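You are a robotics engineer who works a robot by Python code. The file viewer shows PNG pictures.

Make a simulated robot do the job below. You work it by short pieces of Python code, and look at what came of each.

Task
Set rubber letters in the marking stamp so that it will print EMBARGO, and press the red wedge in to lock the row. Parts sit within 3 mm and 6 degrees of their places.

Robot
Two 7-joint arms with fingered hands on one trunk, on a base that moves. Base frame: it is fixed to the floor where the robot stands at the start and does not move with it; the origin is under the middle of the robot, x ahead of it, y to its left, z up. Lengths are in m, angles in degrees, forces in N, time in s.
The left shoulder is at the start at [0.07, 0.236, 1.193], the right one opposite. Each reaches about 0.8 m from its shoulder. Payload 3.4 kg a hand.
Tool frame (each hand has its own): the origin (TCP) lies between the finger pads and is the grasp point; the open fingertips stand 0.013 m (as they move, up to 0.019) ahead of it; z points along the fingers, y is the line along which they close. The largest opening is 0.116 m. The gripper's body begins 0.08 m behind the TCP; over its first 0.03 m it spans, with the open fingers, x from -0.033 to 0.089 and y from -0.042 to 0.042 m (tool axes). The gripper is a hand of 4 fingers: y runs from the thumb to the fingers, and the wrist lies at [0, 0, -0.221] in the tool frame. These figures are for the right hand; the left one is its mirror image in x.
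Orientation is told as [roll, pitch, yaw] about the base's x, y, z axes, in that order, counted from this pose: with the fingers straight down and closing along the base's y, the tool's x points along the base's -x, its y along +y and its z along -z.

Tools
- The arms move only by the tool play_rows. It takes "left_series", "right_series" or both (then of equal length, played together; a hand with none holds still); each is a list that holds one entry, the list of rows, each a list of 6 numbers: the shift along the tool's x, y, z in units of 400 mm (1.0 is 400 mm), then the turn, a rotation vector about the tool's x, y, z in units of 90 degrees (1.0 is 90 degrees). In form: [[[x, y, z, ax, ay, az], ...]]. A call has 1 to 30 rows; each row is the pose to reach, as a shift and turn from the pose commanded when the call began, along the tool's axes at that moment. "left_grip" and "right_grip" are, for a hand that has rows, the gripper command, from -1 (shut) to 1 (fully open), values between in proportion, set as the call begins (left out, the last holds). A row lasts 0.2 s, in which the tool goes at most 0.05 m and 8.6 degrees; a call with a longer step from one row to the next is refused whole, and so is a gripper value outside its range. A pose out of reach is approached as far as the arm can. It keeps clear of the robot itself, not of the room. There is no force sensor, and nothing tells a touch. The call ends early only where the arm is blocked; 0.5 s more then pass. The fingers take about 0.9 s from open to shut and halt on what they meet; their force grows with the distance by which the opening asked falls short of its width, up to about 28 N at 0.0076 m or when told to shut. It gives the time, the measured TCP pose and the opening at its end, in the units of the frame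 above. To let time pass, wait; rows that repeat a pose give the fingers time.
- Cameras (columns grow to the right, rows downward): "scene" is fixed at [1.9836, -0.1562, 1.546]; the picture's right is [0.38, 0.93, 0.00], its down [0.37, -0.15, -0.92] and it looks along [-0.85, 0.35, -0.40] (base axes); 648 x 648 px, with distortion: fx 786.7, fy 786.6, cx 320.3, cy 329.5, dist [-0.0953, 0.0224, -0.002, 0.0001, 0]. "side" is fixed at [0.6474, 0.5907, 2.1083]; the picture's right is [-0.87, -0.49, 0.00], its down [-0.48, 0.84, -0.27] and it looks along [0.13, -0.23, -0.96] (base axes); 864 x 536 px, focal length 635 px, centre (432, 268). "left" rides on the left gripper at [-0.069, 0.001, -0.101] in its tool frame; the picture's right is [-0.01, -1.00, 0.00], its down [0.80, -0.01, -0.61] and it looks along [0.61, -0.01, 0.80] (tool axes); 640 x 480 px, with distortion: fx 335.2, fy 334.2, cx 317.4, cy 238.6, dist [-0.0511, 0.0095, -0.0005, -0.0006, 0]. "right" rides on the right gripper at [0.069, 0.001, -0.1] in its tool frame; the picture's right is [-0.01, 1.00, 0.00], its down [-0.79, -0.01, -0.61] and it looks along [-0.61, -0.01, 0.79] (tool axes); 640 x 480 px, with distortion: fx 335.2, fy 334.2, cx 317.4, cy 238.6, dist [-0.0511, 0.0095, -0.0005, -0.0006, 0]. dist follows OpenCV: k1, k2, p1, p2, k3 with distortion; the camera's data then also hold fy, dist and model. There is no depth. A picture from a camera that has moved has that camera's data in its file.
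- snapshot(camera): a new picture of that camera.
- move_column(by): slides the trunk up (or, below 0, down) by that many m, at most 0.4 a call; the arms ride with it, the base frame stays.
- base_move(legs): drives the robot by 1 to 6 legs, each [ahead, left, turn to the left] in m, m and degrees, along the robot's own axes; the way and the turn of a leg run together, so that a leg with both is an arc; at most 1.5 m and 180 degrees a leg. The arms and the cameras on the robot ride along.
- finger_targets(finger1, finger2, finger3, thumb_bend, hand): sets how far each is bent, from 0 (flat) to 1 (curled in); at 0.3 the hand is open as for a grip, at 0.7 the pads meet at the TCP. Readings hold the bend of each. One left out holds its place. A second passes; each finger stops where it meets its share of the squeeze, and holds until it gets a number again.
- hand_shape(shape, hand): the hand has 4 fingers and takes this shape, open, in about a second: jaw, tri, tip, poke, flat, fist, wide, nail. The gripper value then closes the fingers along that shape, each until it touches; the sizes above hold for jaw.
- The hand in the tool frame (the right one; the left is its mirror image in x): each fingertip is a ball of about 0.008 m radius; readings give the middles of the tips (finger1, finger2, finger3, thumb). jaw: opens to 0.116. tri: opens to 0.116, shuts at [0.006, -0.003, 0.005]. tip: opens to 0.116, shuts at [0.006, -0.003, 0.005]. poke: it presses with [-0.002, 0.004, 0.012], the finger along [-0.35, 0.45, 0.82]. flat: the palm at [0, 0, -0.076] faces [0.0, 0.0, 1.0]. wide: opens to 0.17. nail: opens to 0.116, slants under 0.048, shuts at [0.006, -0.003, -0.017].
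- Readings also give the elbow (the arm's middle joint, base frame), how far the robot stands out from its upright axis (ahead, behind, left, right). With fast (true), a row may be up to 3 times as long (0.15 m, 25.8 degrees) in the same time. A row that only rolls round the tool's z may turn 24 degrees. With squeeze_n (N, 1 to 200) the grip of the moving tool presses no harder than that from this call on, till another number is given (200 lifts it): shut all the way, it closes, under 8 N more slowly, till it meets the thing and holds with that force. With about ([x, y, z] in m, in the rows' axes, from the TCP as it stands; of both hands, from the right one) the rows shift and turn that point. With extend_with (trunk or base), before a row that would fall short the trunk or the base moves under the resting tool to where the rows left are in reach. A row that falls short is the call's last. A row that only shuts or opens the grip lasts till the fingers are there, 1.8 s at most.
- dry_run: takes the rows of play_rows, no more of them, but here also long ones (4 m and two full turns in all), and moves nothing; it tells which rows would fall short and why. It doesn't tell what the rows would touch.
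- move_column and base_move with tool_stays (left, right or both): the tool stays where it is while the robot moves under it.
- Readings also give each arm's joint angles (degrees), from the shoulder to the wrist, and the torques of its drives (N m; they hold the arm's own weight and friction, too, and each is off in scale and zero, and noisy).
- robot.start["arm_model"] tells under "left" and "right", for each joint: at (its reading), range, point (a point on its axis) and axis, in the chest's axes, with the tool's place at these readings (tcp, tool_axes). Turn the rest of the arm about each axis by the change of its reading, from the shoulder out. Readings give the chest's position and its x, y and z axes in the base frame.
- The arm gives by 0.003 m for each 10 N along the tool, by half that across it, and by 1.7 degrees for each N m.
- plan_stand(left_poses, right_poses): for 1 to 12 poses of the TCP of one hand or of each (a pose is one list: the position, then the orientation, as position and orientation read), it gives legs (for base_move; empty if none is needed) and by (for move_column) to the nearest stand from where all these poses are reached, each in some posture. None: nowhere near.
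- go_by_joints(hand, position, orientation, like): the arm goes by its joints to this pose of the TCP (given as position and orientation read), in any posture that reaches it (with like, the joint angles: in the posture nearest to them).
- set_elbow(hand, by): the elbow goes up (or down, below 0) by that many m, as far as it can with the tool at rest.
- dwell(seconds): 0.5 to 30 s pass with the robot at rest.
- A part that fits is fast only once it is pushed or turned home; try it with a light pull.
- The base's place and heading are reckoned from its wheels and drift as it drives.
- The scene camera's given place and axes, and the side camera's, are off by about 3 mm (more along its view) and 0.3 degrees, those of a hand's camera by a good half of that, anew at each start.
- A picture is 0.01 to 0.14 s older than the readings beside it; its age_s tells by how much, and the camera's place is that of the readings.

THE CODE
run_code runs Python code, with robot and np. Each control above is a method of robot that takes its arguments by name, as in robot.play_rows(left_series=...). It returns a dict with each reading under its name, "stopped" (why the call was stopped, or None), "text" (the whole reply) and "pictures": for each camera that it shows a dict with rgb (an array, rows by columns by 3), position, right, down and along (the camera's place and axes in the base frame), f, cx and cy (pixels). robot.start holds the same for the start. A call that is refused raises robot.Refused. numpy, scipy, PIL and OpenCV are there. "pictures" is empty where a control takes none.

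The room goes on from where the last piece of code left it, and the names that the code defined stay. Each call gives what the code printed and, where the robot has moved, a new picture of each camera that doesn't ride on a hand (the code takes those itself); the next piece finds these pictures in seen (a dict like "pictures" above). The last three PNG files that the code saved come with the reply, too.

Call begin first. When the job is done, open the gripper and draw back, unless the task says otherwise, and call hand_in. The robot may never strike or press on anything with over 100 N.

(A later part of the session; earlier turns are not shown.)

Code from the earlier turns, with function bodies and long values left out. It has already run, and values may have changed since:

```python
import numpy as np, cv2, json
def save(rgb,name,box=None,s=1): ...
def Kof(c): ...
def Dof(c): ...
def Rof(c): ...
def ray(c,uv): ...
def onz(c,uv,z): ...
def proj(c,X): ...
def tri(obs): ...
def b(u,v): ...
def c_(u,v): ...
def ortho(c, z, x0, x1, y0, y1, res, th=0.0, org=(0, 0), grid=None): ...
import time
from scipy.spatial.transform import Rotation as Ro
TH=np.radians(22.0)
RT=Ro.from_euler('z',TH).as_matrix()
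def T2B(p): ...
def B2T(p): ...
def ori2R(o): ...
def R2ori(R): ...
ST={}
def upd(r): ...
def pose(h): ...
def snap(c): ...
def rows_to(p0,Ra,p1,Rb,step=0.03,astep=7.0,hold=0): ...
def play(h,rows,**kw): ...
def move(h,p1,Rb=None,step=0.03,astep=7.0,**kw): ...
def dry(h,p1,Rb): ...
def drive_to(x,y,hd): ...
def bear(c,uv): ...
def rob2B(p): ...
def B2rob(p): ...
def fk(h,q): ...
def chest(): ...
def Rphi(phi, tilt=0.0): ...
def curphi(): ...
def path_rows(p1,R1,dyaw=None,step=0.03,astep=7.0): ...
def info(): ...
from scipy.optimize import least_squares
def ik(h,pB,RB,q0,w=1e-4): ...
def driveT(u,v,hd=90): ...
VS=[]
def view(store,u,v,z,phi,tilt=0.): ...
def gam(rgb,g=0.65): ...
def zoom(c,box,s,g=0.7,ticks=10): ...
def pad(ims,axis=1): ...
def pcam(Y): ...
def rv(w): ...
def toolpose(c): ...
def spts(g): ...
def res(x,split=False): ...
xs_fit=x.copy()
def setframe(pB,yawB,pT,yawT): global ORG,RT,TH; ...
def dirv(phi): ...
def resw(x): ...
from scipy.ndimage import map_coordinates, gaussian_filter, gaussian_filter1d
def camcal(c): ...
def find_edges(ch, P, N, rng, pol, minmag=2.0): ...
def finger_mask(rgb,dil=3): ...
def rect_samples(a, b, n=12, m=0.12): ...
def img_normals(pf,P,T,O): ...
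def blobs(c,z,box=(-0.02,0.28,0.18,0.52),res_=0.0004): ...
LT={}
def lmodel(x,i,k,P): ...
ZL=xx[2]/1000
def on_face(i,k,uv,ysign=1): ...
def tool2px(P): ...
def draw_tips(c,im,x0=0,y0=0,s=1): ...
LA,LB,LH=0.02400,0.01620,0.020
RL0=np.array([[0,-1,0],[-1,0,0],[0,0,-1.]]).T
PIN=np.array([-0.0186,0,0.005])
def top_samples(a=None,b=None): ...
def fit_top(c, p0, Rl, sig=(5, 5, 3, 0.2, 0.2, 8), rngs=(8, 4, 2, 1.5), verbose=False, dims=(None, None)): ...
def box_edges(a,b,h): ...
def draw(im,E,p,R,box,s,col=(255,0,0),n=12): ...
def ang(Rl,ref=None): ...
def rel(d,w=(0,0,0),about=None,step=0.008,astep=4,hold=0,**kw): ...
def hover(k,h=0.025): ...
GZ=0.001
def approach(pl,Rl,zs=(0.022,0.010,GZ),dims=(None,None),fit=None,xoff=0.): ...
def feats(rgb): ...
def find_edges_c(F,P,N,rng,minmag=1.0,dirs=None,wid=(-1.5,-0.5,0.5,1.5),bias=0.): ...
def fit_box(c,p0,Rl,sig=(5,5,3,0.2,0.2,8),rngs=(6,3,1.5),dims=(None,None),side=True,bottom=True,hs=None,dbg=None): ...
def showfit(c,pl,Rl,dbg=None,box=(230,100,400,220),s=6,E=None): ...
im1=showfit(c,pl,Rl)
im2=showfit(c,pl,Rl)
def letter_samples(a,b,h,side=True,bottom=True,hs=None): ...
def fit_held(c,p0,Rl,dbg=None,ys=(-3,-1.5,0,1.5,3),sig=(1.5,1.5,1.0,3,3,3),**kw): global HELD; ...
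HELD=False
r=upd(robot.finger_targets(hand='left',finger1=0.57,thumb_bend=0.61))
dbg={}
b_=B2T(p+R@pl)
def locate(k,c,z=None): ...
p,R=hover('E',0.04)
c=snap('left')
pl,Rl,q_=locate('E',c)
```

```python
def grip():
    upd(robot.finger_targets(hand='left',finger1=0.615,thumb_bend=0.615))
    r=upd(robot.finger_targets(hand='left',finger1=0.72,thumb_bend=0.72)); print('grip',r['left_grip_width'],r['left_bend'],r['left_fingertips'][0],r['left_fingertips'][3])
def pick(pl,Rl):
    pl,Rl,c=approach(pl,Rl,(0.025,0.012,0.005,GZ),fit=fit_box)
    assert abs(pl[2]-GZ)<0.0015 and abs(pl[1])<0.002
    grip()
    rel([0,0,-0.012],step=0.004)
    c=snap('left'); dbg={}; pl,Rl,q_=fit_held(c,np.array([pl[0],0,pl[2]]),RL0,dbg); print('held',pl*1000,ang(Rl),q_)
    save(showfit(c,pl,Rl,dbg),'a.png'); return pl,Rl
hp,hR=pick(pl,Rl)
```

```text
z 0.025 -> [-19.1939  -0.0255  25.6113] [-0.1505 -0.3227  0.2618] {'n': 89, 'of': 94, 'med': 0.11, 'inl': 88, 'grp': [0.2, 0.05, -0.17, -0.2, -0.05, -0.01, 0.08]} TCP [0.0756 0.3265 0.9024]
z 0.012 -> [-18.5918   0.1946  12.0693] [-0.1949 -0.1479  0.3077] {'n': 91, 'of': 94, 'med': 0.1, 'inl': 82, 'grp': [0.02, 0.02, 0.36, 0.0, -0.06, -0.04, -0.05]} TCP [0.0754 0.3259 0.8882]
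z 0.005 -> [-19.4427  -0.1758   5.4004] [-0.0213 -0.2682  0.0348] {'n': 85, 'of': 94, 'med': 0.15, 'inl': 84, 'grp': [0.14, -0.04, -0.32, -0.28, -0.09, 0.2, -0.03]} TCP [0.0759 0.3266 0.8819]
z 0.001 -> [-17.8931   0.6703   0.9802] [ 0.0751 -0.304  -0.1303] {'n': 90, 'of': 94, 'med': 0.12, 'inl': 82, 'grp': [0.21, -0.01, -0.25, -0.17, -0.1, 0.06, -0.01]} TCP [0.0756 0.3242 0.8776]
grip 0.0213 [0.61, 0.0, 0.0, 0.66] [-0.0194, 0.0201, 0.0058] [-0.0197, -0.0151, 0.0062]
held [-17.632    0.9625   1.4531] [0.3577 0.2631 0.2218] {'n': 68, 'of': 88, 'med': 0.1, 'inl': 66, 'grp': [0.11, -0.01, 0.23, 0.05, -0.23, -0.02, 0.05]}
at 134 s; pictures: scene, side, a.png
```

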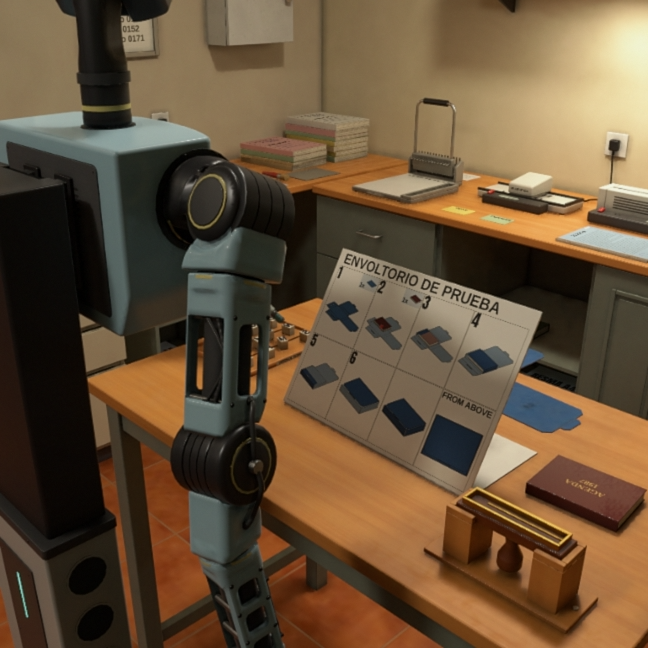

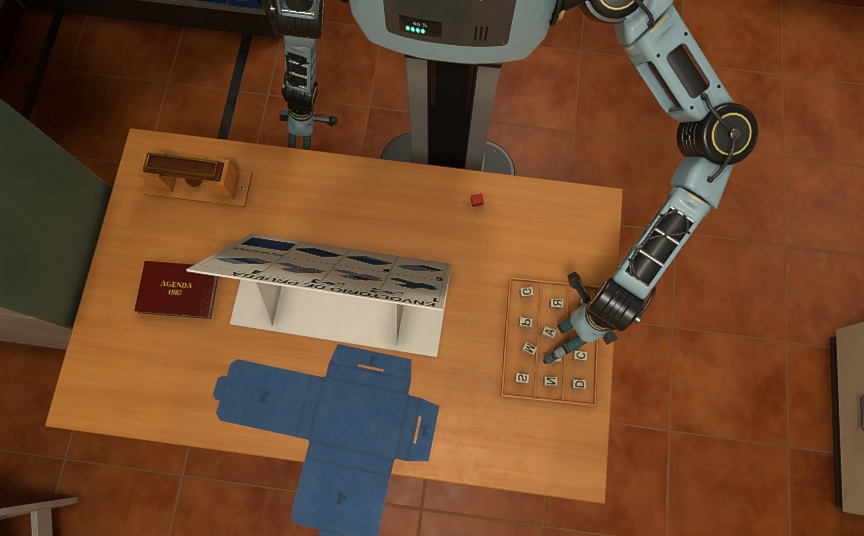

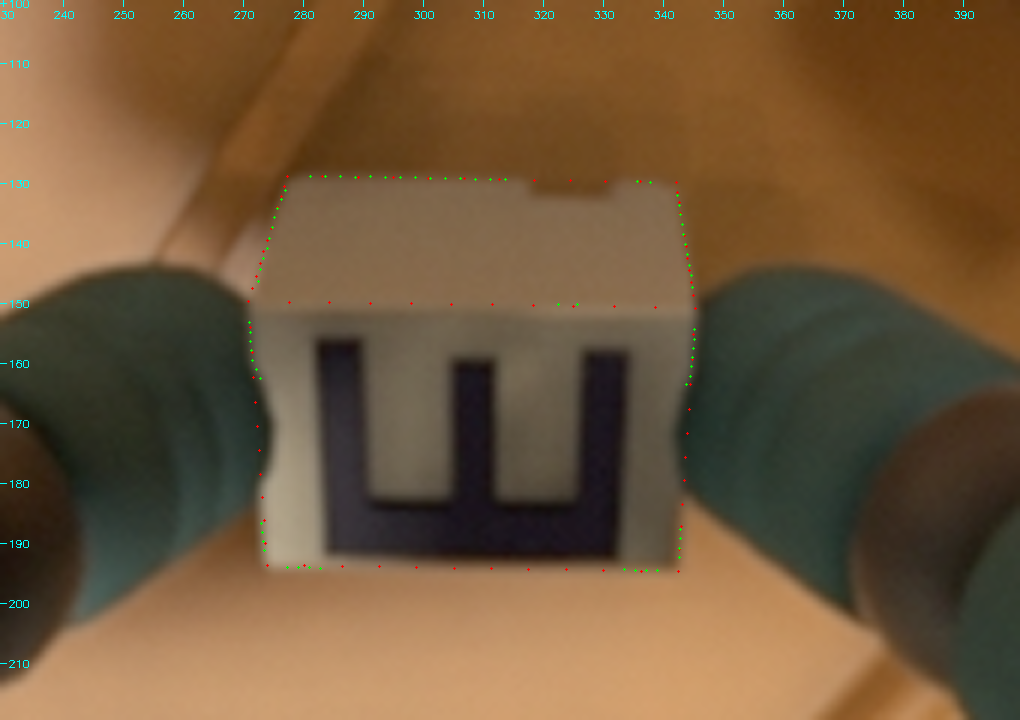

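```python
del LT['E']
def unwrapped_phi():
    # continuous phi, consistent with joint 7 (phi ~ j7 - 45 here)
    ph=curphi(); j7=ST['left_joint angles'][6]; return ph+360*round((j7-55-ph)/360)
def move_phi(pT,phi,step=0.03):
    # phi is continuous (about -190..100); turn in pieces below 120 degrees
    p0=B2T(pose('left')[0]); f0=unwrapped_phi(); n=int(max(1,np.ceil(abs(phi-f0)/120)))
    for i in range(1,n+1): move('left',T2B(p0+(np.array(pT)-p0)*i/n),Rphi(f0+(phi-f0)*i/n),step=step)
def baseT():
    X,Y,H=ST['robot x, y, heading']; return np.r_[B2T([X,Y,0])[:2],H-np.degrees(TH)]
def to_stamp(ub):
    p=B2T(pose('left')[0]); move('left',T2B([p[0],p[1],0.95]),step=0.015)
    move_phi([0.15,0.27,1.03],-90)
    b=baseT(); driveT(b[0],-0.30,b[2])
    b=baseT(); move_phi([b[0]-0.06,b[1]+0.40,1.04],-180)
    driveT(ub,-0.30); info()
to_stamp(0.88)
move('left',T2B([0.885,0.107,1.01]),Rphi(-180)); info()
c=snap('left'); save(gam(c['rgb'],0.8),'b.png',s=1.6)
dbg={}; hp,hR,q_=fit_held(c,hp,hR,dbg,ys=(0,)); print('held',hp*1000,ang(hR),q_)
save(showfit(c,hp,hR,dbg),'a.png')
```

```text
base [1.0316, -0.1945, 109.8] 139.7
base [1.4816, -0.0292, 109.5] 146.6
t 146.6 TCP(T) [0.8183 0.0979 1.0413] phi 179.7 ori [0.1, 0.0, -160.6] q [71.4, 31.2, -81.5, 111.2, 74.7, -94.4, -101.7] elbow(T) [0.527  0.0106 1.2474] chest z 1.3216
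move err [0.0018 0.0024 0.0016] [-0.1277  0.0607 -0.177 ] time: 147.7
left_position: [1.3525, 0.3587, 1.0116]
left_orientation: [0.1, -0.1, -160.5]
left_grip_width: 0.0212
left_shape: fingers
left_bend: [0.62, 0.0, 0.0, 0.66]
left_fingertips: [[-0.0194, 0.0201, 0.0058], [0.0196, 0.0949, -0.0135], [0.0195, -0.0954, -0.0155], [-0.0197, -0.0151, 0.0062]]
left
t 147.7 TCP(T) [0.8875 0.1087 1.0116] phi 179.8 ori [0.1, -0.1, -160.5] q [69.8, 16.9, -84.5, 97.8, 70.8, -92.2, -100.3] elbow(T) [0.5957 0.0302 1.2325] chest z 1.3222
held [-17.5469   0.9258   1.2478] [-0.3884 -0.5156  0.3589] {'n': 88, 'of': 88, 'med': 0.08, 'inl': 85, 'grp': [0.03, -0.02, 0.0, 0.03, -0.04, -0.03, 0.0]}
at 148 s; pictures: scene, side, b.png, a.png
```

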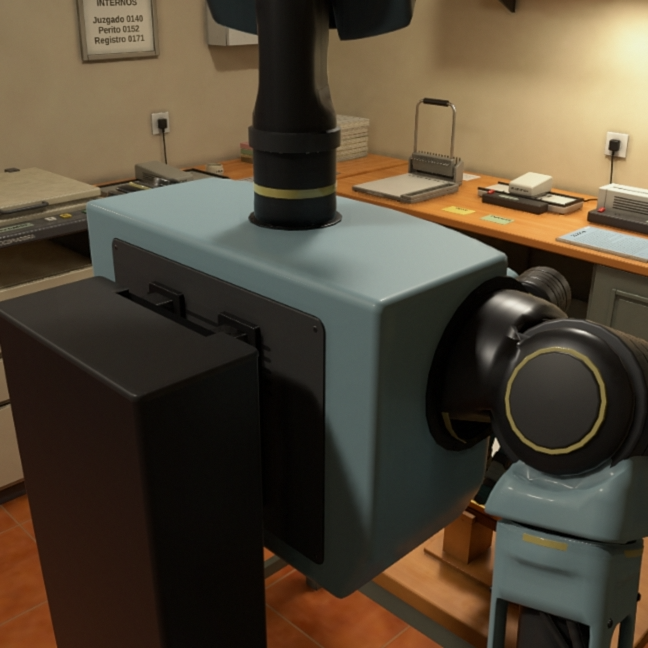

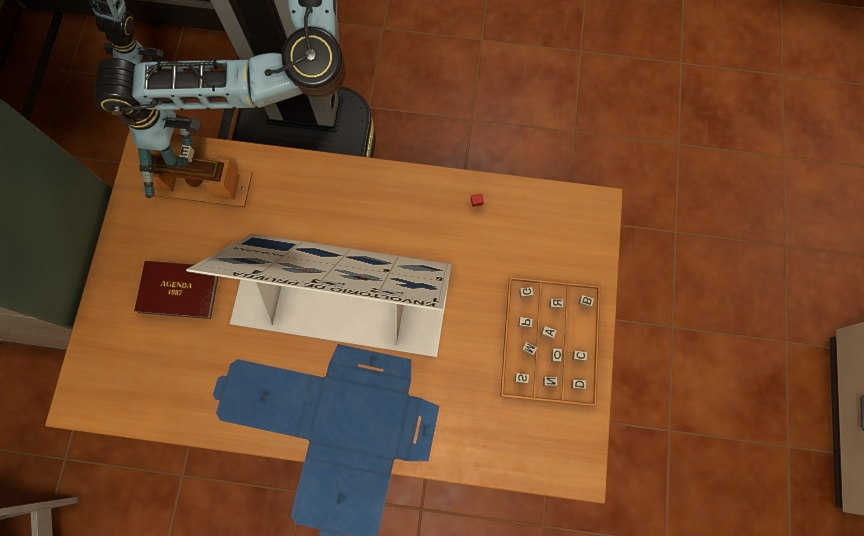

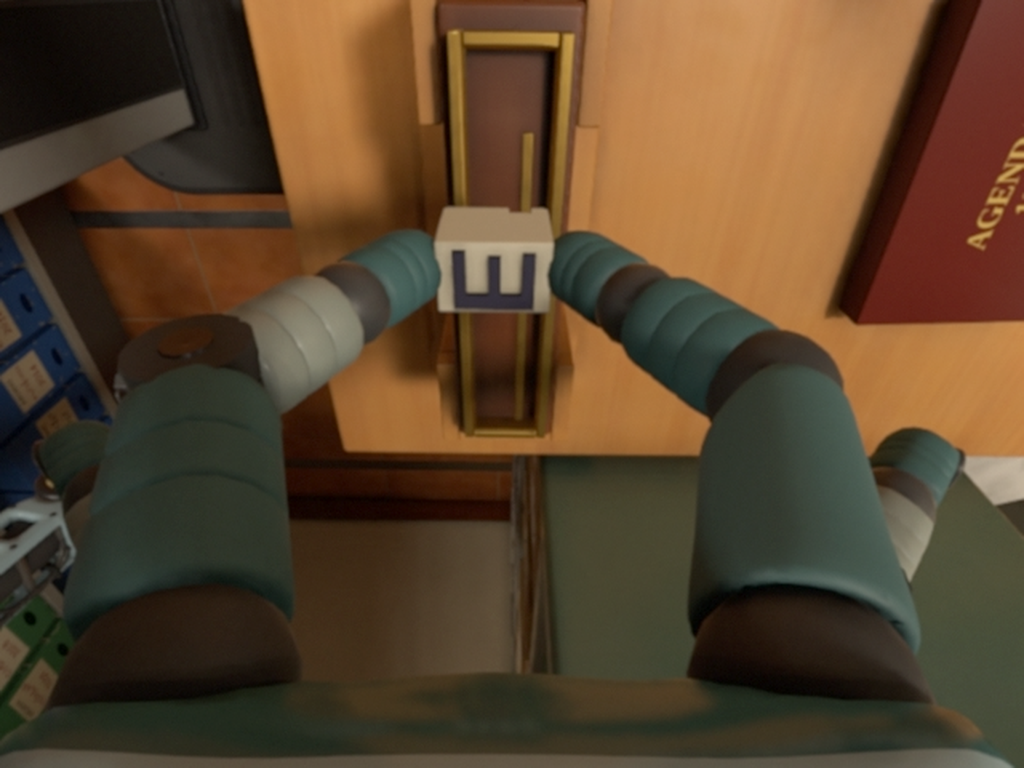

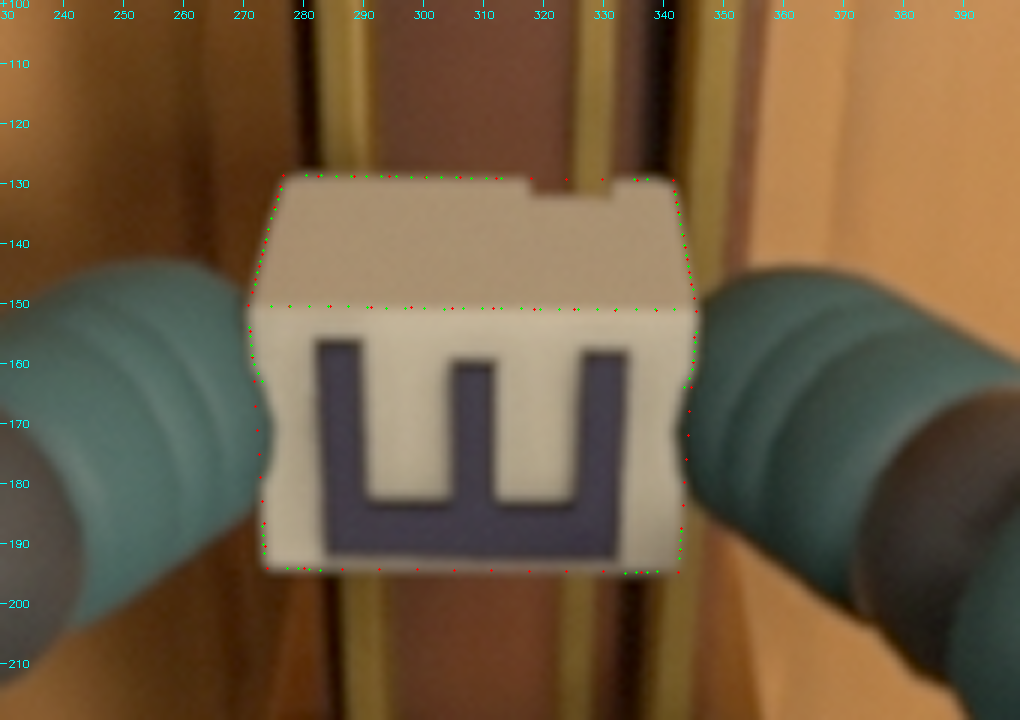

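```python
SG=dict(L=141.7,W=32.6,Wi=24.6,rx=-44.7,ry=5.43,rw=2.7,rz=-6.7,t2=3.6,dp=8.1)
def stamp_samples(g,xmax=70):
    P=[];T=[];O=[];D=[];G=[]
    def add(p,t,o,d,k): P.append(p);T.append(t);O.append(o);D.append(d);G.append(k)
    for sy in (-1,1):
        for x_ in np.linspace(-66,66,45):
            add([x_,sy*g['W']/2,-0.4],[1,0,0],[0,sy,0],[0.3,-0.3,1],0+(sy>0))
            if abs(x_)<63: add([x_,sy*g['Wi']/2,-0.2],[1,0,0],[0,-sy,0],[1,0,0.5],2+(sy>0))
        for x_ in np.linspace(-42,62,36): add([x_,g['ry']+sy*g['rw']/2,g['rz']],[1,0,0],[0,sy,0],[0.7,-0.3,1],4+(sy>0))
    for y_ in np.linspace(-10,10,12):
        add([-g['L']/2,y_,-0.2],[0,1,0],[-1,0,0],[1,0,0.5],6); add([-g['L']/2+g['t2'],y_,-0.2],[0,1,0],[1,0,0],[1,0,0.5],7)
        add([g['L']/2,y_,-0.2],[0,1,0],[1,0,0],[0,0,0],8)
    for y_ in (-0.3,0,0.3): add([g['rx'],g['ry']+y_,g['rz']],[0,1,0],[-1,0,0],[1,0,0.5],9)
    return np.array(P)/1000,np.array(T,float),np.array(O,float),np.array(D,float),np.array(G)
def hull_mask(pts,dil=4):
    m=np.zeros((480,640),np.uint8); cv2.fillConvexPoly(m,cv2.convexHull(np.round(pts).astype(np.int32)),1)
    return cv2.dilate(m,cv2.getStructuringElement(cv2.MORPH_ELLIPSE,(2*dil+1,2*dil+1)))>0
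def box_corners(a,b,h,top=0.0015): return np.array([[sx*a/2,sy*b/2,z] for sx in(-1,1) for sy in(-1,1) for z in (top,-h)])
def fingers_px():
    m=np.zeros((480,640),bool)
    for t,sg in ((ST['left_fingertips'][0],1),(ST['left_fingertips'][3],-1)):
        t=np.array(t); a=np.linspace(0,2*np.pi,16)
        pts=np.vstack([tool2px(t+np.c_[0.0085*np.cos(a),0.0085*np.sin(a),0*a]),tool2px(t+[0,sg*0.03,-0.035]+np.c_[0.012*np.cos(a),0.012*np.sin(a),0*a])])
        m|=hull_mask(pts,3)
    return m
PLACED=[]   # x centres (m) of letters in the channel, stamp frame
def stamp_obs(c,mdl,g,rg,mask):
    P,T,O,D,G=stamp_samples(g); p,n=img_normals(mdl,P,T,O); t,ok,mag=find_edges_c(c['F'],p,n,rg,1.5,D)
    m=mask
    if PLACED:
        Q=np.array([[x_,sy*0.012,z] for x_ in (min(PLACED)-0.009,0.068) for sy in(-1,1) for z in (-0.008,0.0135)]); m=mask|hull_mask(mdl(Q),3)
    ok&=~m[np.clip(p[:,1].round().astype(int),0,479),np.clip(p[:,0].round().astype(int),0,639)]
    return ok,p+t[:,None]*n,n,mag,G
def fit_stamp(c,p0,Rs,held=None,sig=(3,3,1.5,0.3,0.3,1.0),rngs=(5,3,1.5,1.5),dbg=None):
    c['F']=feats(c['rgb']); mask=fingers_px()
    if held is not None: mask|=hull_mask(tool2px(box_corners(*(held[2] if len(held)>2 else (LA,LB,LH)))@held[1].T+held[0]),4)
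    P=stamp_samples(SG)[0]; x=np.zeros(6); sig=np.array(sig,float); piv=np.array([PIN[0],0,p0[2]])
    def pose_(x): R=rv(x[3:]); return R@(p0-piv)+piv+x[:3]/1000,R@Rs
    def mdl(x,P): p,R=pose_(x); return tool2px(P@R.T+p)
    for rg in rngs:
        ok,q,n,mag,G=stamp_obs(c,lambda Q:mdl(x,Q),SG,rg,mask); sg=np.sqrt(0.35**2+(1.5/np.maximum(mag,0.1))**2)[ok]*max(1,rg/2)
        def f(x):
            r=((mdl(x,P[ok])-q[ok])*n[ok]).sum(1)/sg; return np.r_[np.sign(r)*np.sqrt(4*np.log1p(r*r/4)),x/sig]
        s=least_squares(f,x); x=s.x
    r=((mdl(x,P)-q)*n).sum(1); q_=dict(n=int(ok.sum()),med=float(np.round(np.median(np.abs(r[ok])),2)),inl=int((np.abs(r[ok])<0.7).sum()),grp=[float(np.round(-np.median(r[ok&(G==g)]),2)) if (ok&(G==g)).any() else None for g in range(10)])
    if dbg is not None: dbg.update(q=q[ok],sd=np.sqrt(np.diag(np.linalg.inv(s.jac.T@s.jac))))
    return (*pose_(x),q_)
def stamp_edges():
    g=SG;E=[]
    for sy in(-1,1):
        for w in (g['W'],g['Wi']): E.append(([-g['L']/2,sy*w/2,0],[g['L']/2,sy*w/2,0]))
        E.append(([g['rx'],g['ry']+sy*g['rw']/2,g['rz']],[g['L']/2-4,g['ry']+sy*g['rw']/2,g['rz']]))
    for x_ in (-g['L']/2,-g['L']/2+g['t2'],g['L']/2-4,g['L']/2): E.append(([x_,-g['W']/2,0],[x_,g['W']/2,0]))
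    return [(np.array(a)/1000,np.array(b)/1000) for a,b in E]
ZS=0.9515; STP=np.array([0.894,0.107,ZS])
def stamp_guess(c):
    p,R=toolpose(c); return R.T@(T2B(STP)-p),R.T@RT
def stamp_coarse(c,held):
    ps,Rs=stamp_guess(c); best=None
    for dx in (-0.012,-0.006,0,0.006,0.012):
        for dy in (-0.012,-0.008,-0.004,0,0.004,0.008,0.012):
            r=fit_stamp(c,ps+[dx,dy,0],Rs,held,sig=(4,3,1,0.2,0.2,2),rngs=(7,4,2))
            sc_=r[2]['inl']+sum(12*(r[2]['grp'][k] is not None and abs(r[2]['grp'][k])<0.7) for k in (6,7,9))
            if best is None or sc_>best[0]: best=(sc_,r)
    return best[1]
t0=time.time()
ps,Rs=stamp_guess(c); dbg={}
ps,Rs,q_=fit_stamp(c,ps+[-0.004,-0.001,0],Rs,(hp,hR),rngs=(9,6,3,1.5,1.5),dbg=dbg); print(ps*1000,q_,dbg['sd'],time.time()-t0)
p,R=toolpose(c); print(B2T(p+R@ps),Ro.from_matrix(RT.T@R@Rs).as_rotvec(degrees=True))
save(showfit(c,ps,Rs,dbg,box=(260,5,380,145),s=7,E=stamp_edges()),'a.png'); save(showfit(c,ps,Rs,dbg,box=(260,180,380,290),s=7,E=stamp_edges()),'b.png')
```

```text
[-0.339  -1.8092 58.4702] {'n': 156, 'med': 0.32, 'inl': 138, 'grp': [-0.17, 0.08, -0.49, 0.66, -0.08, 0.43, None, None, -0.15, None]} [0.3511 0.0235 0.2213 0.2556 0.2158 0.0268] 0.2354583740234375
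[0.8889 0.1092 0.9543] [ 1.0186 -0.1696 -0.3524]
at 148 s; pictures: a.png, b.png
```

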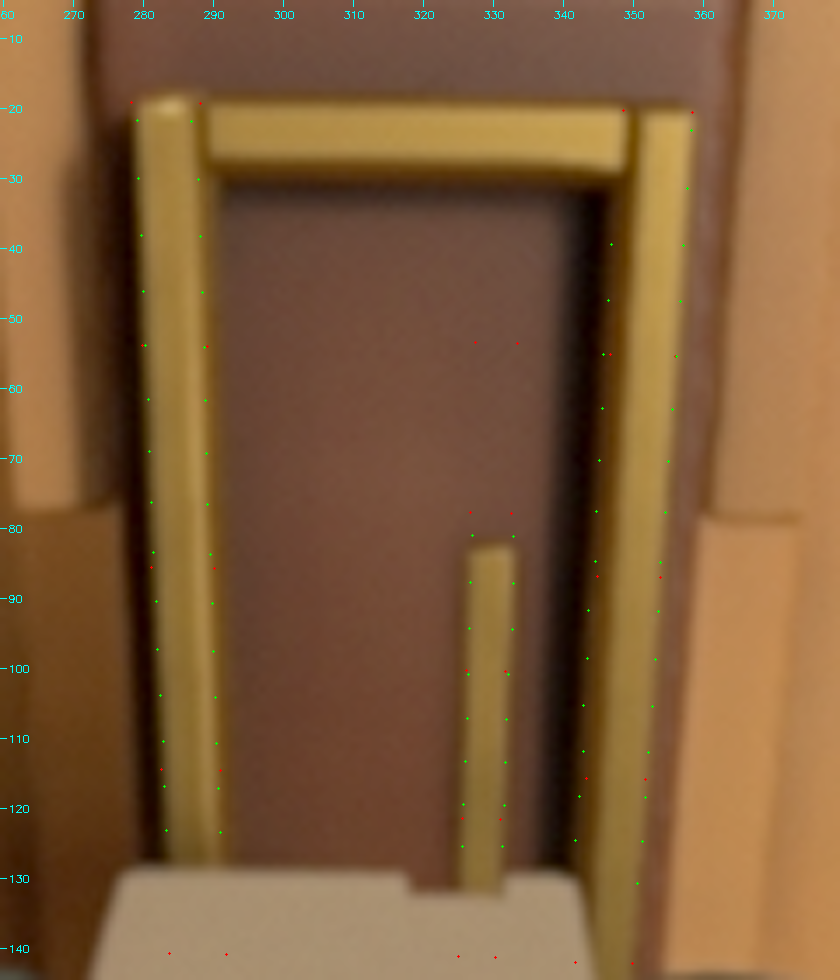

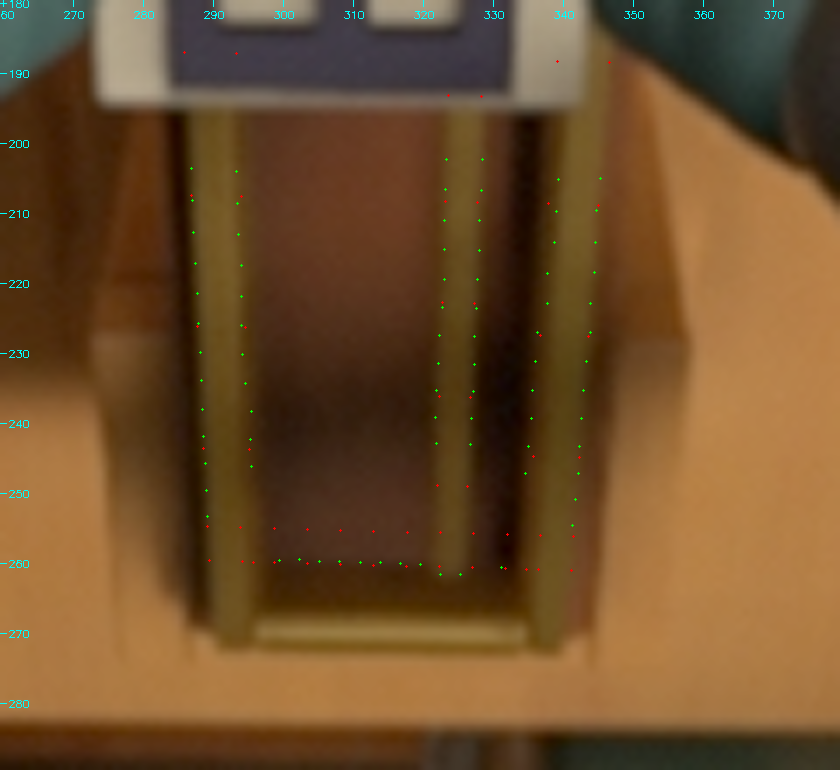

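```python
ps,Rs,q_=stamp_coarse(c,(hp,hR)); dbg={}
ps,Rs,q_=fit_stamp(c,ps,Rs,(hp,hR),rngs=(2,1.5,1.2),dbg=dbg); print(ps*1000,q_,dbg['sd'])
p,R=toolpose(c); print(B2T(p+R@ps),Ro.from_matrix(RT.T@R@Rs).as_rotvec(degrees=True))
save(showfit(c,ps,Rs,dbg,box=(260,5,380,145),s=7,E=stamp_edges()),'a.png'); save(showfit(c,ps,Rs,dbg,box=(260,180,380,290),s=7,E=stamp_edges()),'b.png')
# cross-section profiles in the rim plane
import matplotlib; matplotlib.use('Agg'); import matplotlib.pyplot as plt
fig,ax=plt.subplots(3,1,figsize=(12,10))
ys=np.arange(-22,22,0.05)
def prof(c,ps,Rs,xr):
    out=0
    for x_ in np.linspace(*xr,20):
        q=tool2px(np.c_[np.full_like(ys,x_),ys,0*ys]/1000@Rs.T+ps); out=out+np.stack([map_coordinates(np.asarray(c['rgb'])[...,k].astype(float),[q[:,1],q[:,0]],order=3) for k in range(3)],1)/20
    return out
for a,xr in zip(ax,[(-64,-50),(-40,-28),(25,45)]):
    pr=prof(c,ps,Rs,xr)
    for k,col in enumerate('rgb'): a.plot(ys,pr[:,k],col)
    a.set_xticks(np.arange(-22,23,1)); a.grid()
plt.tight_layout(); plt.savefig('c.png',dpi=90)
```

```text
[11.6346 -1.7359 59.3376] {'n': 183, 'med': 0.3, 'inl': 164, 'grp': [0.2, 0.23, -0.45, 0.58, -0.08, 0.48, None, -0.04, -0.2, -1.13]} [0.0442 0.0233 0.2213 0.2469 0.1191 0.0253]
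[0.9009 0.1091 0.9534] [ 1.4271  1.2723 -0.3914]
Traceback (most recent call last):
  File "code40", line 7, in <module>
    import matplotlib; matplotlib.use('Agg'); import matplotlib.pyplot as plt
    ^^^^^^^^^^^^^^^^^
ModuleNotFoundError: No module named 'matplotlib'
at 148 s; pictures: a.png, b.png
```

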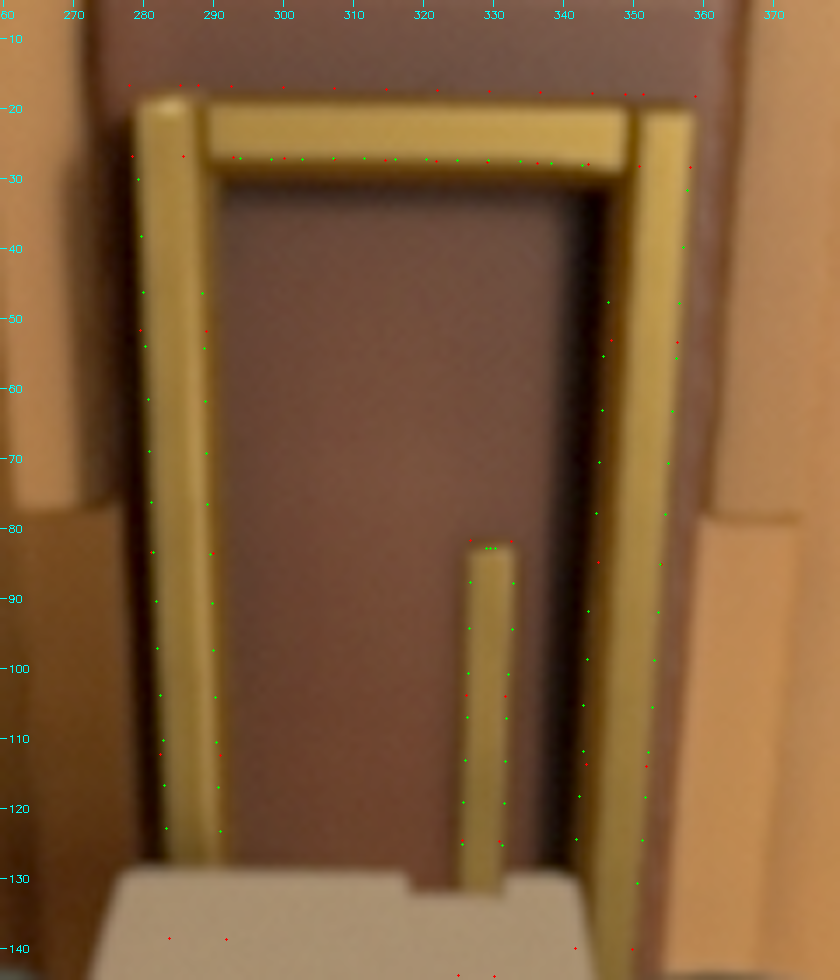

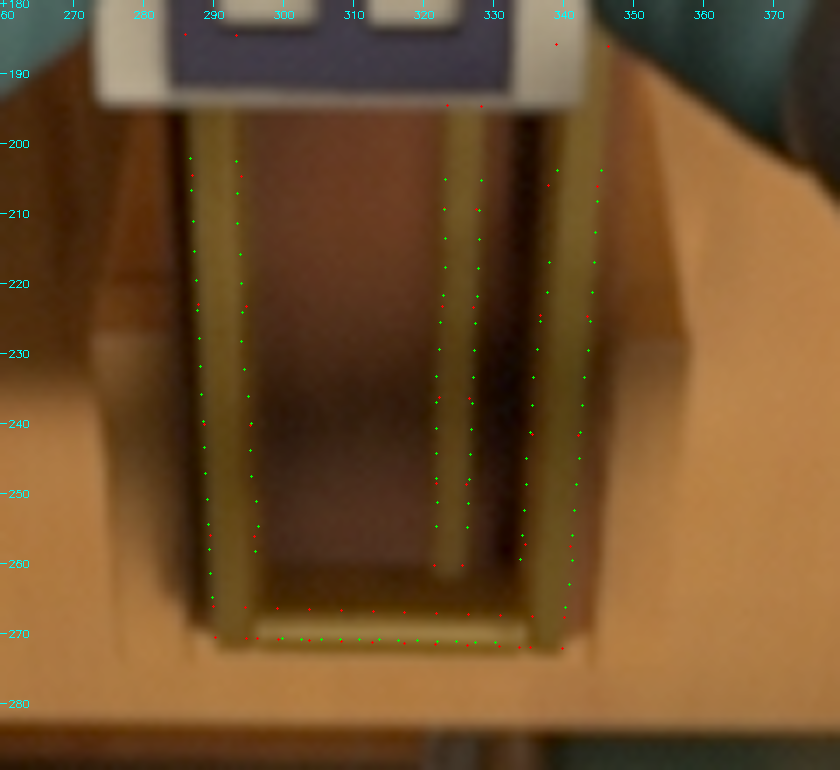

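```python
SG=dict(L=141.0,W=32.6,Wi=25.2,rx=-44.5,ry=5.45,rw=2.8,rz=-6.7,t2=3.2,dp=8.1,xe=70.9,xf=66.8)
def stamp_samples(g):
    P=[];T=[];O=[];D=[];G=[]
    def add(p,t,o,d,k): P.append(p);T.append(t);O.append(o);D.append(d);G.append(k)
    for sy in (-1,1):
        for x_ in np.linspace(-66,66,67): add([x_,sy*g['W']/2,-0.4],[1,0,0],[0,sy,0],[0.3,-0.3,1],0+(sy>0))
        for x_ in np.linspace(-42,62,36): add([x_,g['ry']+sy*g['rw']/2,g['rz']],[1,0,0],[0,sy,0],[0.7,-0.3,1],4+(sy>0))
    for y_ in np.linspace(-10,10,12):
        add([-g['L']/2,y_,-0.2],[0,1,0],[-1,0,0],[1,0,0.5],6); add([-g['L']/2+g['t2'],y_,-0.2],[0,1,0],[1,0,0],[1,0,0.5],7)
    for y_ in np.linspace(-9,1,8): add([g['xf'],y_,-g['dp']],[0,1,0],[1,0,0],[0.5,1,-0.5],8)
    for y_ in (-0.4,-0.2,0,0.2,0.4): add([g['rx'],g['ry']+y_,g['rz']],[0,1,0],[-1,0,0],[1,0,0.5],9)
    return np.array(P)/1000,np.array(T,float),np.array(O,float),np.array(D,float),np.array(G)
views=[VS[0],VS[1],VS[2],VS[3],c]; sp0=xs_fit[:3]/1000; sR0=rv([0,0,xs_fit[3]+22])
init=[]
for i,v in enumerate(views[:4]):
    p,R=toolpose(v); d=xs_fit[17+6*i:23+6*i]; p=p+d[:3]/1000; R=rv(d[3:])@R; init.append((R.T@(sp0-p),R.T@sR0))
p,R=toolpose(c); init.append((ps,R.T@RT@rv([0,0,-0.39])))
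masks=[finger_mask(v['rgb'],6) for v in views]; masks[4]=fingers_px()|hull_mask(tool2px(box_corners(LA,LB,LH)@hR.T+hp),4)
for v in views: v['F']=feats(v['rgb'])
keys=['L','W','rx','ry','rw','rz','t2','xf']; g0=dict(SG); y=np.zeros(len(keys)+6*5+2)
def gg(y): g=dict(g0); g.update({k:g0[k]+y[j] for j,k in enumerate(keys)}); return g
def vm(y,i,P): d=y[8+6*i:14+6*i]; return tool2px(P@(rv(d[3:])@init[i][1]@rv([y[-2],y[-1],0])).T+init[i][0]+d[:3]/1000)
for rg in (3,2,1.5,1.2):
    ob=[stamp_obs(v,lambda Q:vm(y,i,Q),gg(y),rg,masks[i]) for i,v in enumerate(views)]
    def f(y):
        P=stamp_samples(gg(y))[0]; r=np.concatenate([(((vm(y,i,P)-q)*n).sum(1)/np.sqrt(0.35**2+(1.5/np.maximum(mag,.1))**2))[ok] for i,(ok,q,n,mag,G) in enumerate(ob)])
        return np.r_[np.sign(r)*np.sqrt(4*np.log1p(r*r/4)),y[:8]/[1,0.5,1,.5,.5,.1,1,1],(y[8:-2].reshape(-1,6)/[.5,1,.5,.08,.08,.3]).ravel(),y[-2:]/0.2]
    s=least_squares(f,y); y=s.x
print({k:round(v,2) for k,v in gg(y).items()}); print(y[8:-2].reshape(-1,6),y[-2:])
P=stamp_samples(gg(y))[0]
for i,(ok,q,n,mag,G) in enumerate(ob):
    r=((vm(y,i,P)-q)*n).sum(1); print(i,[(float(np.round(-np.median(r[ok&(G==g)]),2)),int((ok&(G==g)).sum())) if (ok&(G==g)).any() else None for g in (0,1,4,5,6,7,8,9)])
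```

```text
{'L': np.float64(140.4), 'W': np.float64(32.84), 'Wi': 25.2, 'rx': np.float64(-44.39), 'ry': np.float64(5.63), 'rw': np.float64(2.94), 'rz': np.float64(-6.78), 't2': np.float64(2.84), 'dp': 8.1, 'xe': 70.9, 'xf': np.float64(66.5)}
[[-0.3169 -0.1981 -0.6401  0.0038  0.029  -0.0906]
 [-0.3276 -0.23   -0.409  -0.0019 -0.0538  0.0208]
 [-0.2163 -0.1598  0.1541 -0.0106  0.0348 -0.0004]
 [ 0.7839 -0.1829  0.8446 -0.0104  0.0261  0.0413]
 [ 0.3374 -0.1169  0.5362  0.0123 -0.0101  0.0281]] [-0.0337 -0.1661]
0 [(0.01, 67), (-0.03, 67), (0.16, 36), (0.18, 36), (0.16, 12), (0.11, 12), (0.08, 8), (0.02, 5)]
1 [(0.05, 66), (0.05, 66), (0.07, 36), (0.04, 36), (0.3, 11), (0.59, 12), (-0.11, 8), (0.36, 5)]
2 [(0.01, 67), (0.03, 67), (-0.05, 36), (-0.05, 36), (-0.11, 12), (-0.2, 12), (-0.02, 8), (-0.05, 5)]
3 [(-0.02, 47), (-0.02, 48), (-0.1, 31), (-0.09, 31), None, None, (0.05, 8), None]
4 [(0.0, 45), (-0.02, 49), (-0.05, 21), (0.07, 22), (-0.06, 12), (-0.18, 12), (-0.11, 8), (-0.2, 5)]
at 148 s; pictures: none, as the robot has not moved
```

```python
SG={k:float(v) for k,v in gg(y).items()}; SG['Wi']=25.0
RLS=np.array([[0,1,0],[-1,0,0],[0,0,1.]]).T     # letter axes in the stamp frame when seated
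S={}
def measure(pred=None,coarse=False,quiet=False):
    global hp,hR
    c=snap('left'); d1={};d2={}
    if coarse: ps,Rs,_=stamp_coarse(c,(hp,hR))
    else: ps,Rs=pred if pred is not None else (S['ps'],S['Rs'])
    # tilt of the stamp from the tool's reading
    p,R=toolpose(c); yaw=Ro.from_matrix(R@Rs).as_euler('xyz',degrees=True)[2]; Rs=R.T@rv([0,0,yaw])@rv([0,-0.15,0])
    zb=(Rs.T@(hp+hR@[0,0,-LH]-ps))[2]
    inside=zb<0.0005
    hp,hR,q1=fit_held(c,hp,hR,d1,ys=(0,),sig=(1,1,0.6,2,2,2))
    ps,Rs,q2=fit_stamp(c,ps,Rs,(hp,hR),sig=(2,2,1.5,0.12,0.12,1.0),rngs=(4,2.5,1.5,1.2),dbg=d2)
    S.update(ps=ps,Rs=Rs,c=c,d1=d1,d2=d2)
    bot=Rs.T@(hp+hR@[0,0,-LH]-ps); a=Ro.from_matrix(Rs.T@hR@RLS.T).as_rotvec(degrees=True); S.update(bot=bot,a=a)
    if not quiet: print('bottom %s ang %s | hand %s %s inl %d/%d | stamp inl %d/%d g%s z %.4f'%(np.round(bot*1000,2),np.round(a,2),np.round(hp*1000,2),np.round(ang(hR),2),q1['inl'],q1['of'],q2['inl'],q2['n'],[q2['grp'][k] for k in (6,7,8,9)],ST['left_position'][2]))
    return bot,a
def step_to(tb,rot=(1,1,1),gain=1.0,ta=(0,0,0),**kw):
    # move so that the letter's bottom centre goes to tb (stamp frame, None = keep)
    ps,Rs=S['ps'],S['Rs']; tb=np.array([S['bot'][i] if tb[i] is None else tb[i] for i in range(3)],float)
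    w=Rs@(-(S['a']-np.array(ta))*np.array(rot)); d=Rs@(tb-S['bot'])*gain; ab=hp+hR@[0,0,-LH]
    return step_rel(d,w,ab,**kw)
def step_rel(d,w=(0,0,0),ab=None,**kw):
    ps,Rs=S['ps'],S['Rs']; ab=hp+hR@[0,0,-LH] if ab is None else ab; w=np.array(w,float)
    rel(d,w,about=ab,**kw); Rm=rv(w); t=d+ab-Rm@ab
    S['ps'],S['Rs']=Rm.T@(ps-t),Rm.T@Rs
def show(name='a.png',box=(245,85,375,225),s=7,g=0.65):
    im=zoom(S['c'],box,s,g); draw(im,box_edges(LA,LB,LH),hp,hR,box,s); draw(im,stamp_edges(),S['ps'],S['Rs'],box,s,col=(0,160,255),n=60)
    save(im,name)
S.update(ps=ps,Rs=Rs); measure()
p,R=toolpose(S['c']); setframe(p+R@S['ps'],Ro.from_matrix(R@S['Rs']).as_euler('xyz',degrees=True)[2],STP,0)
step_to([0.050,0,0.015],step=0.012); measure()
step_to([0.057,0,0.006]); measure()
step_to([0.057,0,0.003]); measure()
step_to([0.057,0,0.003]); measure()
show()
```

```text
bottom [-29.5   -2.87  38.78] ang [-0.65  0.78 -0.09] | hand [-17.55   0.93   1.25] [-0.36 -0.51  0.38] inl 85/88 | stamp inl 174/174 g[-0.06, -0.17, -0.1, -0.2] z 1.0116
frame [ 0.5566 -0.0322  0.    ] 19.26424734447029
bottom [50.02  0.1  14.14] ang [ 0.29 -0.02  0.35] | hand [-17.56   0.91   1.31] [-0.29 -0.46  0.32] inl 85/88 | stamp inl 76/76 g[None, None, None, None] z 0.9870
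bottom [57.03  0.28  5.82] ang [ 0.09  0.14 -0.06] | hand [-17.51   0.88   1.39] [-0.38 -0.52  0.2 ] inl 85/88 | stamp inl 71/71 g[None, None, None, None] z 0.9785
bottom [57.05  0.23  2.5 ] ang [ 0.1   0.15 -0.11] | hand [-17.46   0.89   1.51] [-0.37 -0.54  0.27] inl 85/88 | stamp inl 71/71 g[None, None, None, None] z 0.9758
bottom [56.98 -0.12  1.82] ang [-0.15 -0.09  0.01] | hand [-17.47   0.9    1.49] [-0.23 -0.54  0.18] inl 85/88 | stamp inl 71/71 g[None, None, None, None] z 0.9745
at 152 s; pictures: scene, side, a.png
```

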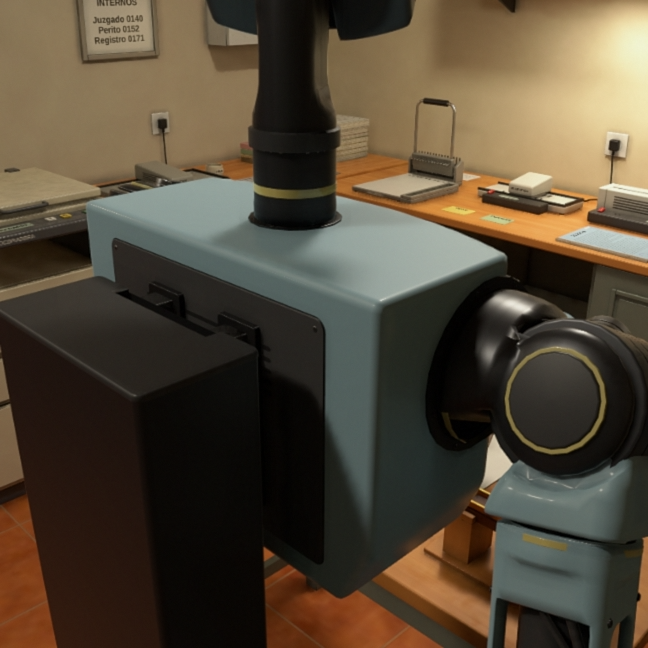

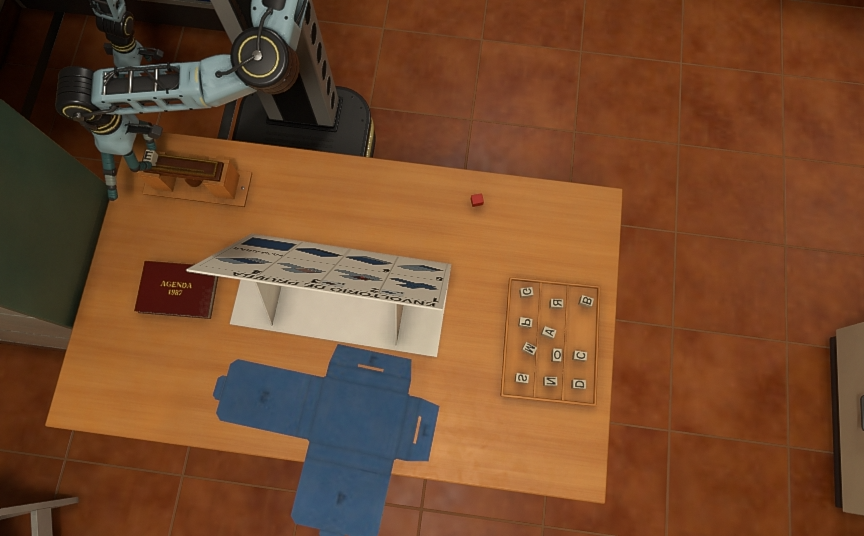

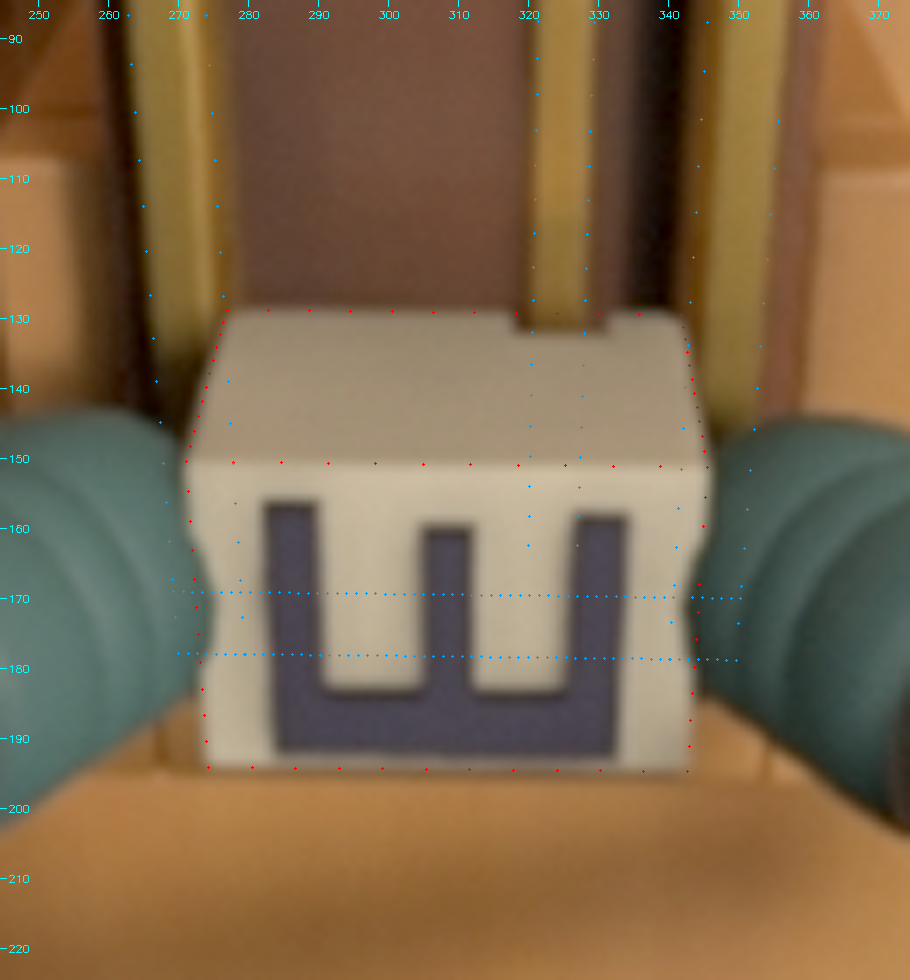

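```python
def edge_score(xm,zm,yr,idx):
    tot=[]
    for i in idx:
        v=views[i]; P=np.array([[xm,y_,zm] for y_ in yr])/1000
        p=vm(y,i,P); gy=v.setdefault('gy',np.sqrt(sum(gaussian_filter(f_,0.8,order=(1,0))**2 for f_ in v['F'])))
        tot.append(map_coordinates(gy,[p[:,1],p[:,0]],order=3,prefilter=False).mean())
    return tot
for nm,xr,yr,idx in [('lip',np.arange(30,56,0.2),[-24,-23,-22,22,23,24],[0,1,2,3,4]),('end',np.arange(72,92,0.2),[-24,-23,-22,22,23,24],[1,2,3])]:
    res_=[(np.sum(np.log(edge_score(xm,zm,yr,idx))),xm,zm) for xm in xr for zm in np.arange(-24,-6,0.25)]
    res_.sort(reverse=True); print(nm,[tuple(np.round(r,2).tolist()) for r in res_[:4]], np.round(edge_score(res_[0][1],res_[0][2],yr,idx),1))
    z0=res_[0]
    print('  other',[tuple(np.round(r,2).tolist()) for r in res_ if abs(r[2]-z0[2])>3][:2])
save(zoom(S['c'],(200,0,420,240),4),'a.png')
```

```text
lip [(9.33, 44.6, -14.5), (9.32, 44.4, -14.25), (9.32, 44.8, -14.75), (9.3, 44.2, -14.0)] [10.7 12.1  4.3  5.9  3.4]
  other [(8.54, 42.4, -11.25), (8.46, 42.6, -11.25)]
end [(9.59, 85.0, -13.5), (9.59, 84.8, -13.25), (9.58, 85.2, -13.75), (9.58, 84.6, -13.0)] [26.3 30.7 18.1]
  other [(9.15, 82.0, -10.25), (9.15, 81.8, -10.25)]
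at 152 s; pictures: a.png
```

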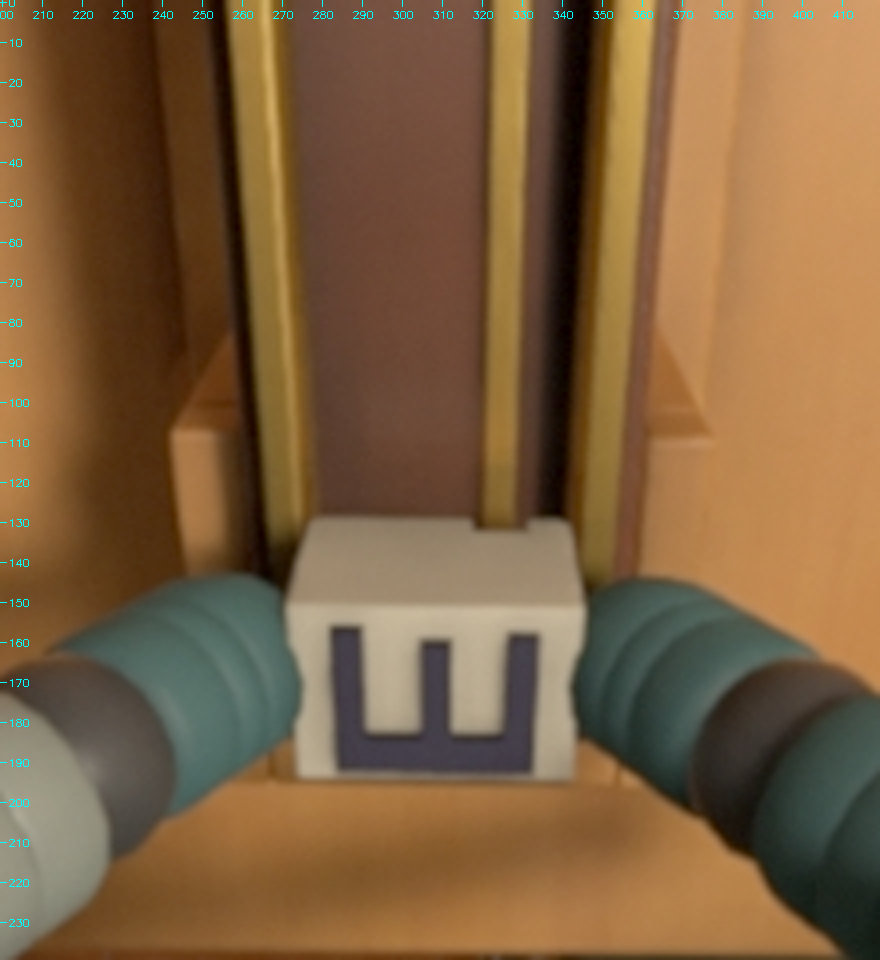

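```python
_ss=stamp_samples
def stamp_samples(g):
    P,T,O,D,G=_ss(g); P2=[];O2=[];G2=[];D2=[]
    for y_ in (-24,-23,-22,-21,21,22,23,24):
        P2+=[[0.0442,y_/1000,-0.014],[0.0854,y_/1000,-0.014]];O2+=[[-1,0,0],[1,0,0]];G2+=[2,3];D2+=[[1,0,0],[0,0,0]]
    return np.vstack([P,P2]),np.vstack([T,[[0,1,0]]*16]),np.vstack([O,O2]),np.vstack([D,D2]),np.r_[G,G2]
def measure(pred=None,coarse=False,quiet=False):
    global hp,hR
    c=snap('left'); d1={};d2={}
    if coarse: ps,Rs,_=stamp_coarse(c,(hp,hR))
    else: ps,Rs=pred if pred is not None else (S['ps'],S['Rs'])
    p,R=toolpose(c); yaw=Ro.from_matrix(R@Rs).as_euler('xyz',degrees=True)[2]; Rn=R.T@rv([0,0,yaw])@rv([0,-0.15,0])
    q0=Rs.T@(hp-ps); ps=hp-Rn@q0; Rs=Rn
    hp,hR,q1=fit_held(c,hp,hR,d1,ys=(0,),sig=(1,1,0.6,2,2,2))
    ps,Rs,q2=fit_stamp(c,ps,Rs,(hp,hR),sig=(2,2,1.5,0.12,0.12,1.0),rngs=(5,3,1.5,1.2),dbg=d2)
    S.update(ps=ps,Rs=Rs,c=c,d1=d1,d2=d2)
    bot=Rs.T@(hp+hR@[0,0,-LH]-ps); a=Ro.from_matrix(Rs.T@hR@RLS.T).as_rotvec(degrees=True); S.update(bot=bot,a=a)
    if not quiet: print('bottom %s ang %s | hand %s %s inl %d/%d | stamp inl %d/%d g%s z %.4f'%(np.round(bot*1000,2),np.round(a,2),np.round(hp*1000,2),np.round(ang(hR),2),q1['inl'],q1['of'],q2['inl'],q2['n'],[q2['grp'][k] for k in (2,3,6,7,8,9)],ST['left_position'][2]))
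    return bot,a
measure(); measure()
step_to([0.057,0,0.0015],rot=(0,0,0)); measure()
show()
```

```text
bottom [55.34 -0.12  1.88] ang [-0.2  -0.18  0.02] | hand [-17.46   0.9    1.52] [-0.25 -0.53  0.2 ] inl 85/88 | stamp inl 82/82 g[-0.15, -0.1, None, None, None, None] z 0.9745
bottom [55.3  -0.12  1.9 ] ang [-0.2  -0.19  0.03] | hand [-17.46   0.9    1.51] [-0.25 -0.54  0.19] inl 85/88 | stamp inl 82/82 g[-0.26, -0.22, None, None, None, None] z 0.9745
bottom [56.21 -0.2   2.25] ang [-0.19 -0.27  0.08] | hand [-17.5   0.9   1.4] [-0.2  -0.52  0.17] inl 85/88 | stamp inl 80/80 g[-0.14, -0.35, None, None, None, None] z 0.9745
at 153 s; pictures: scene, side, a.png
```

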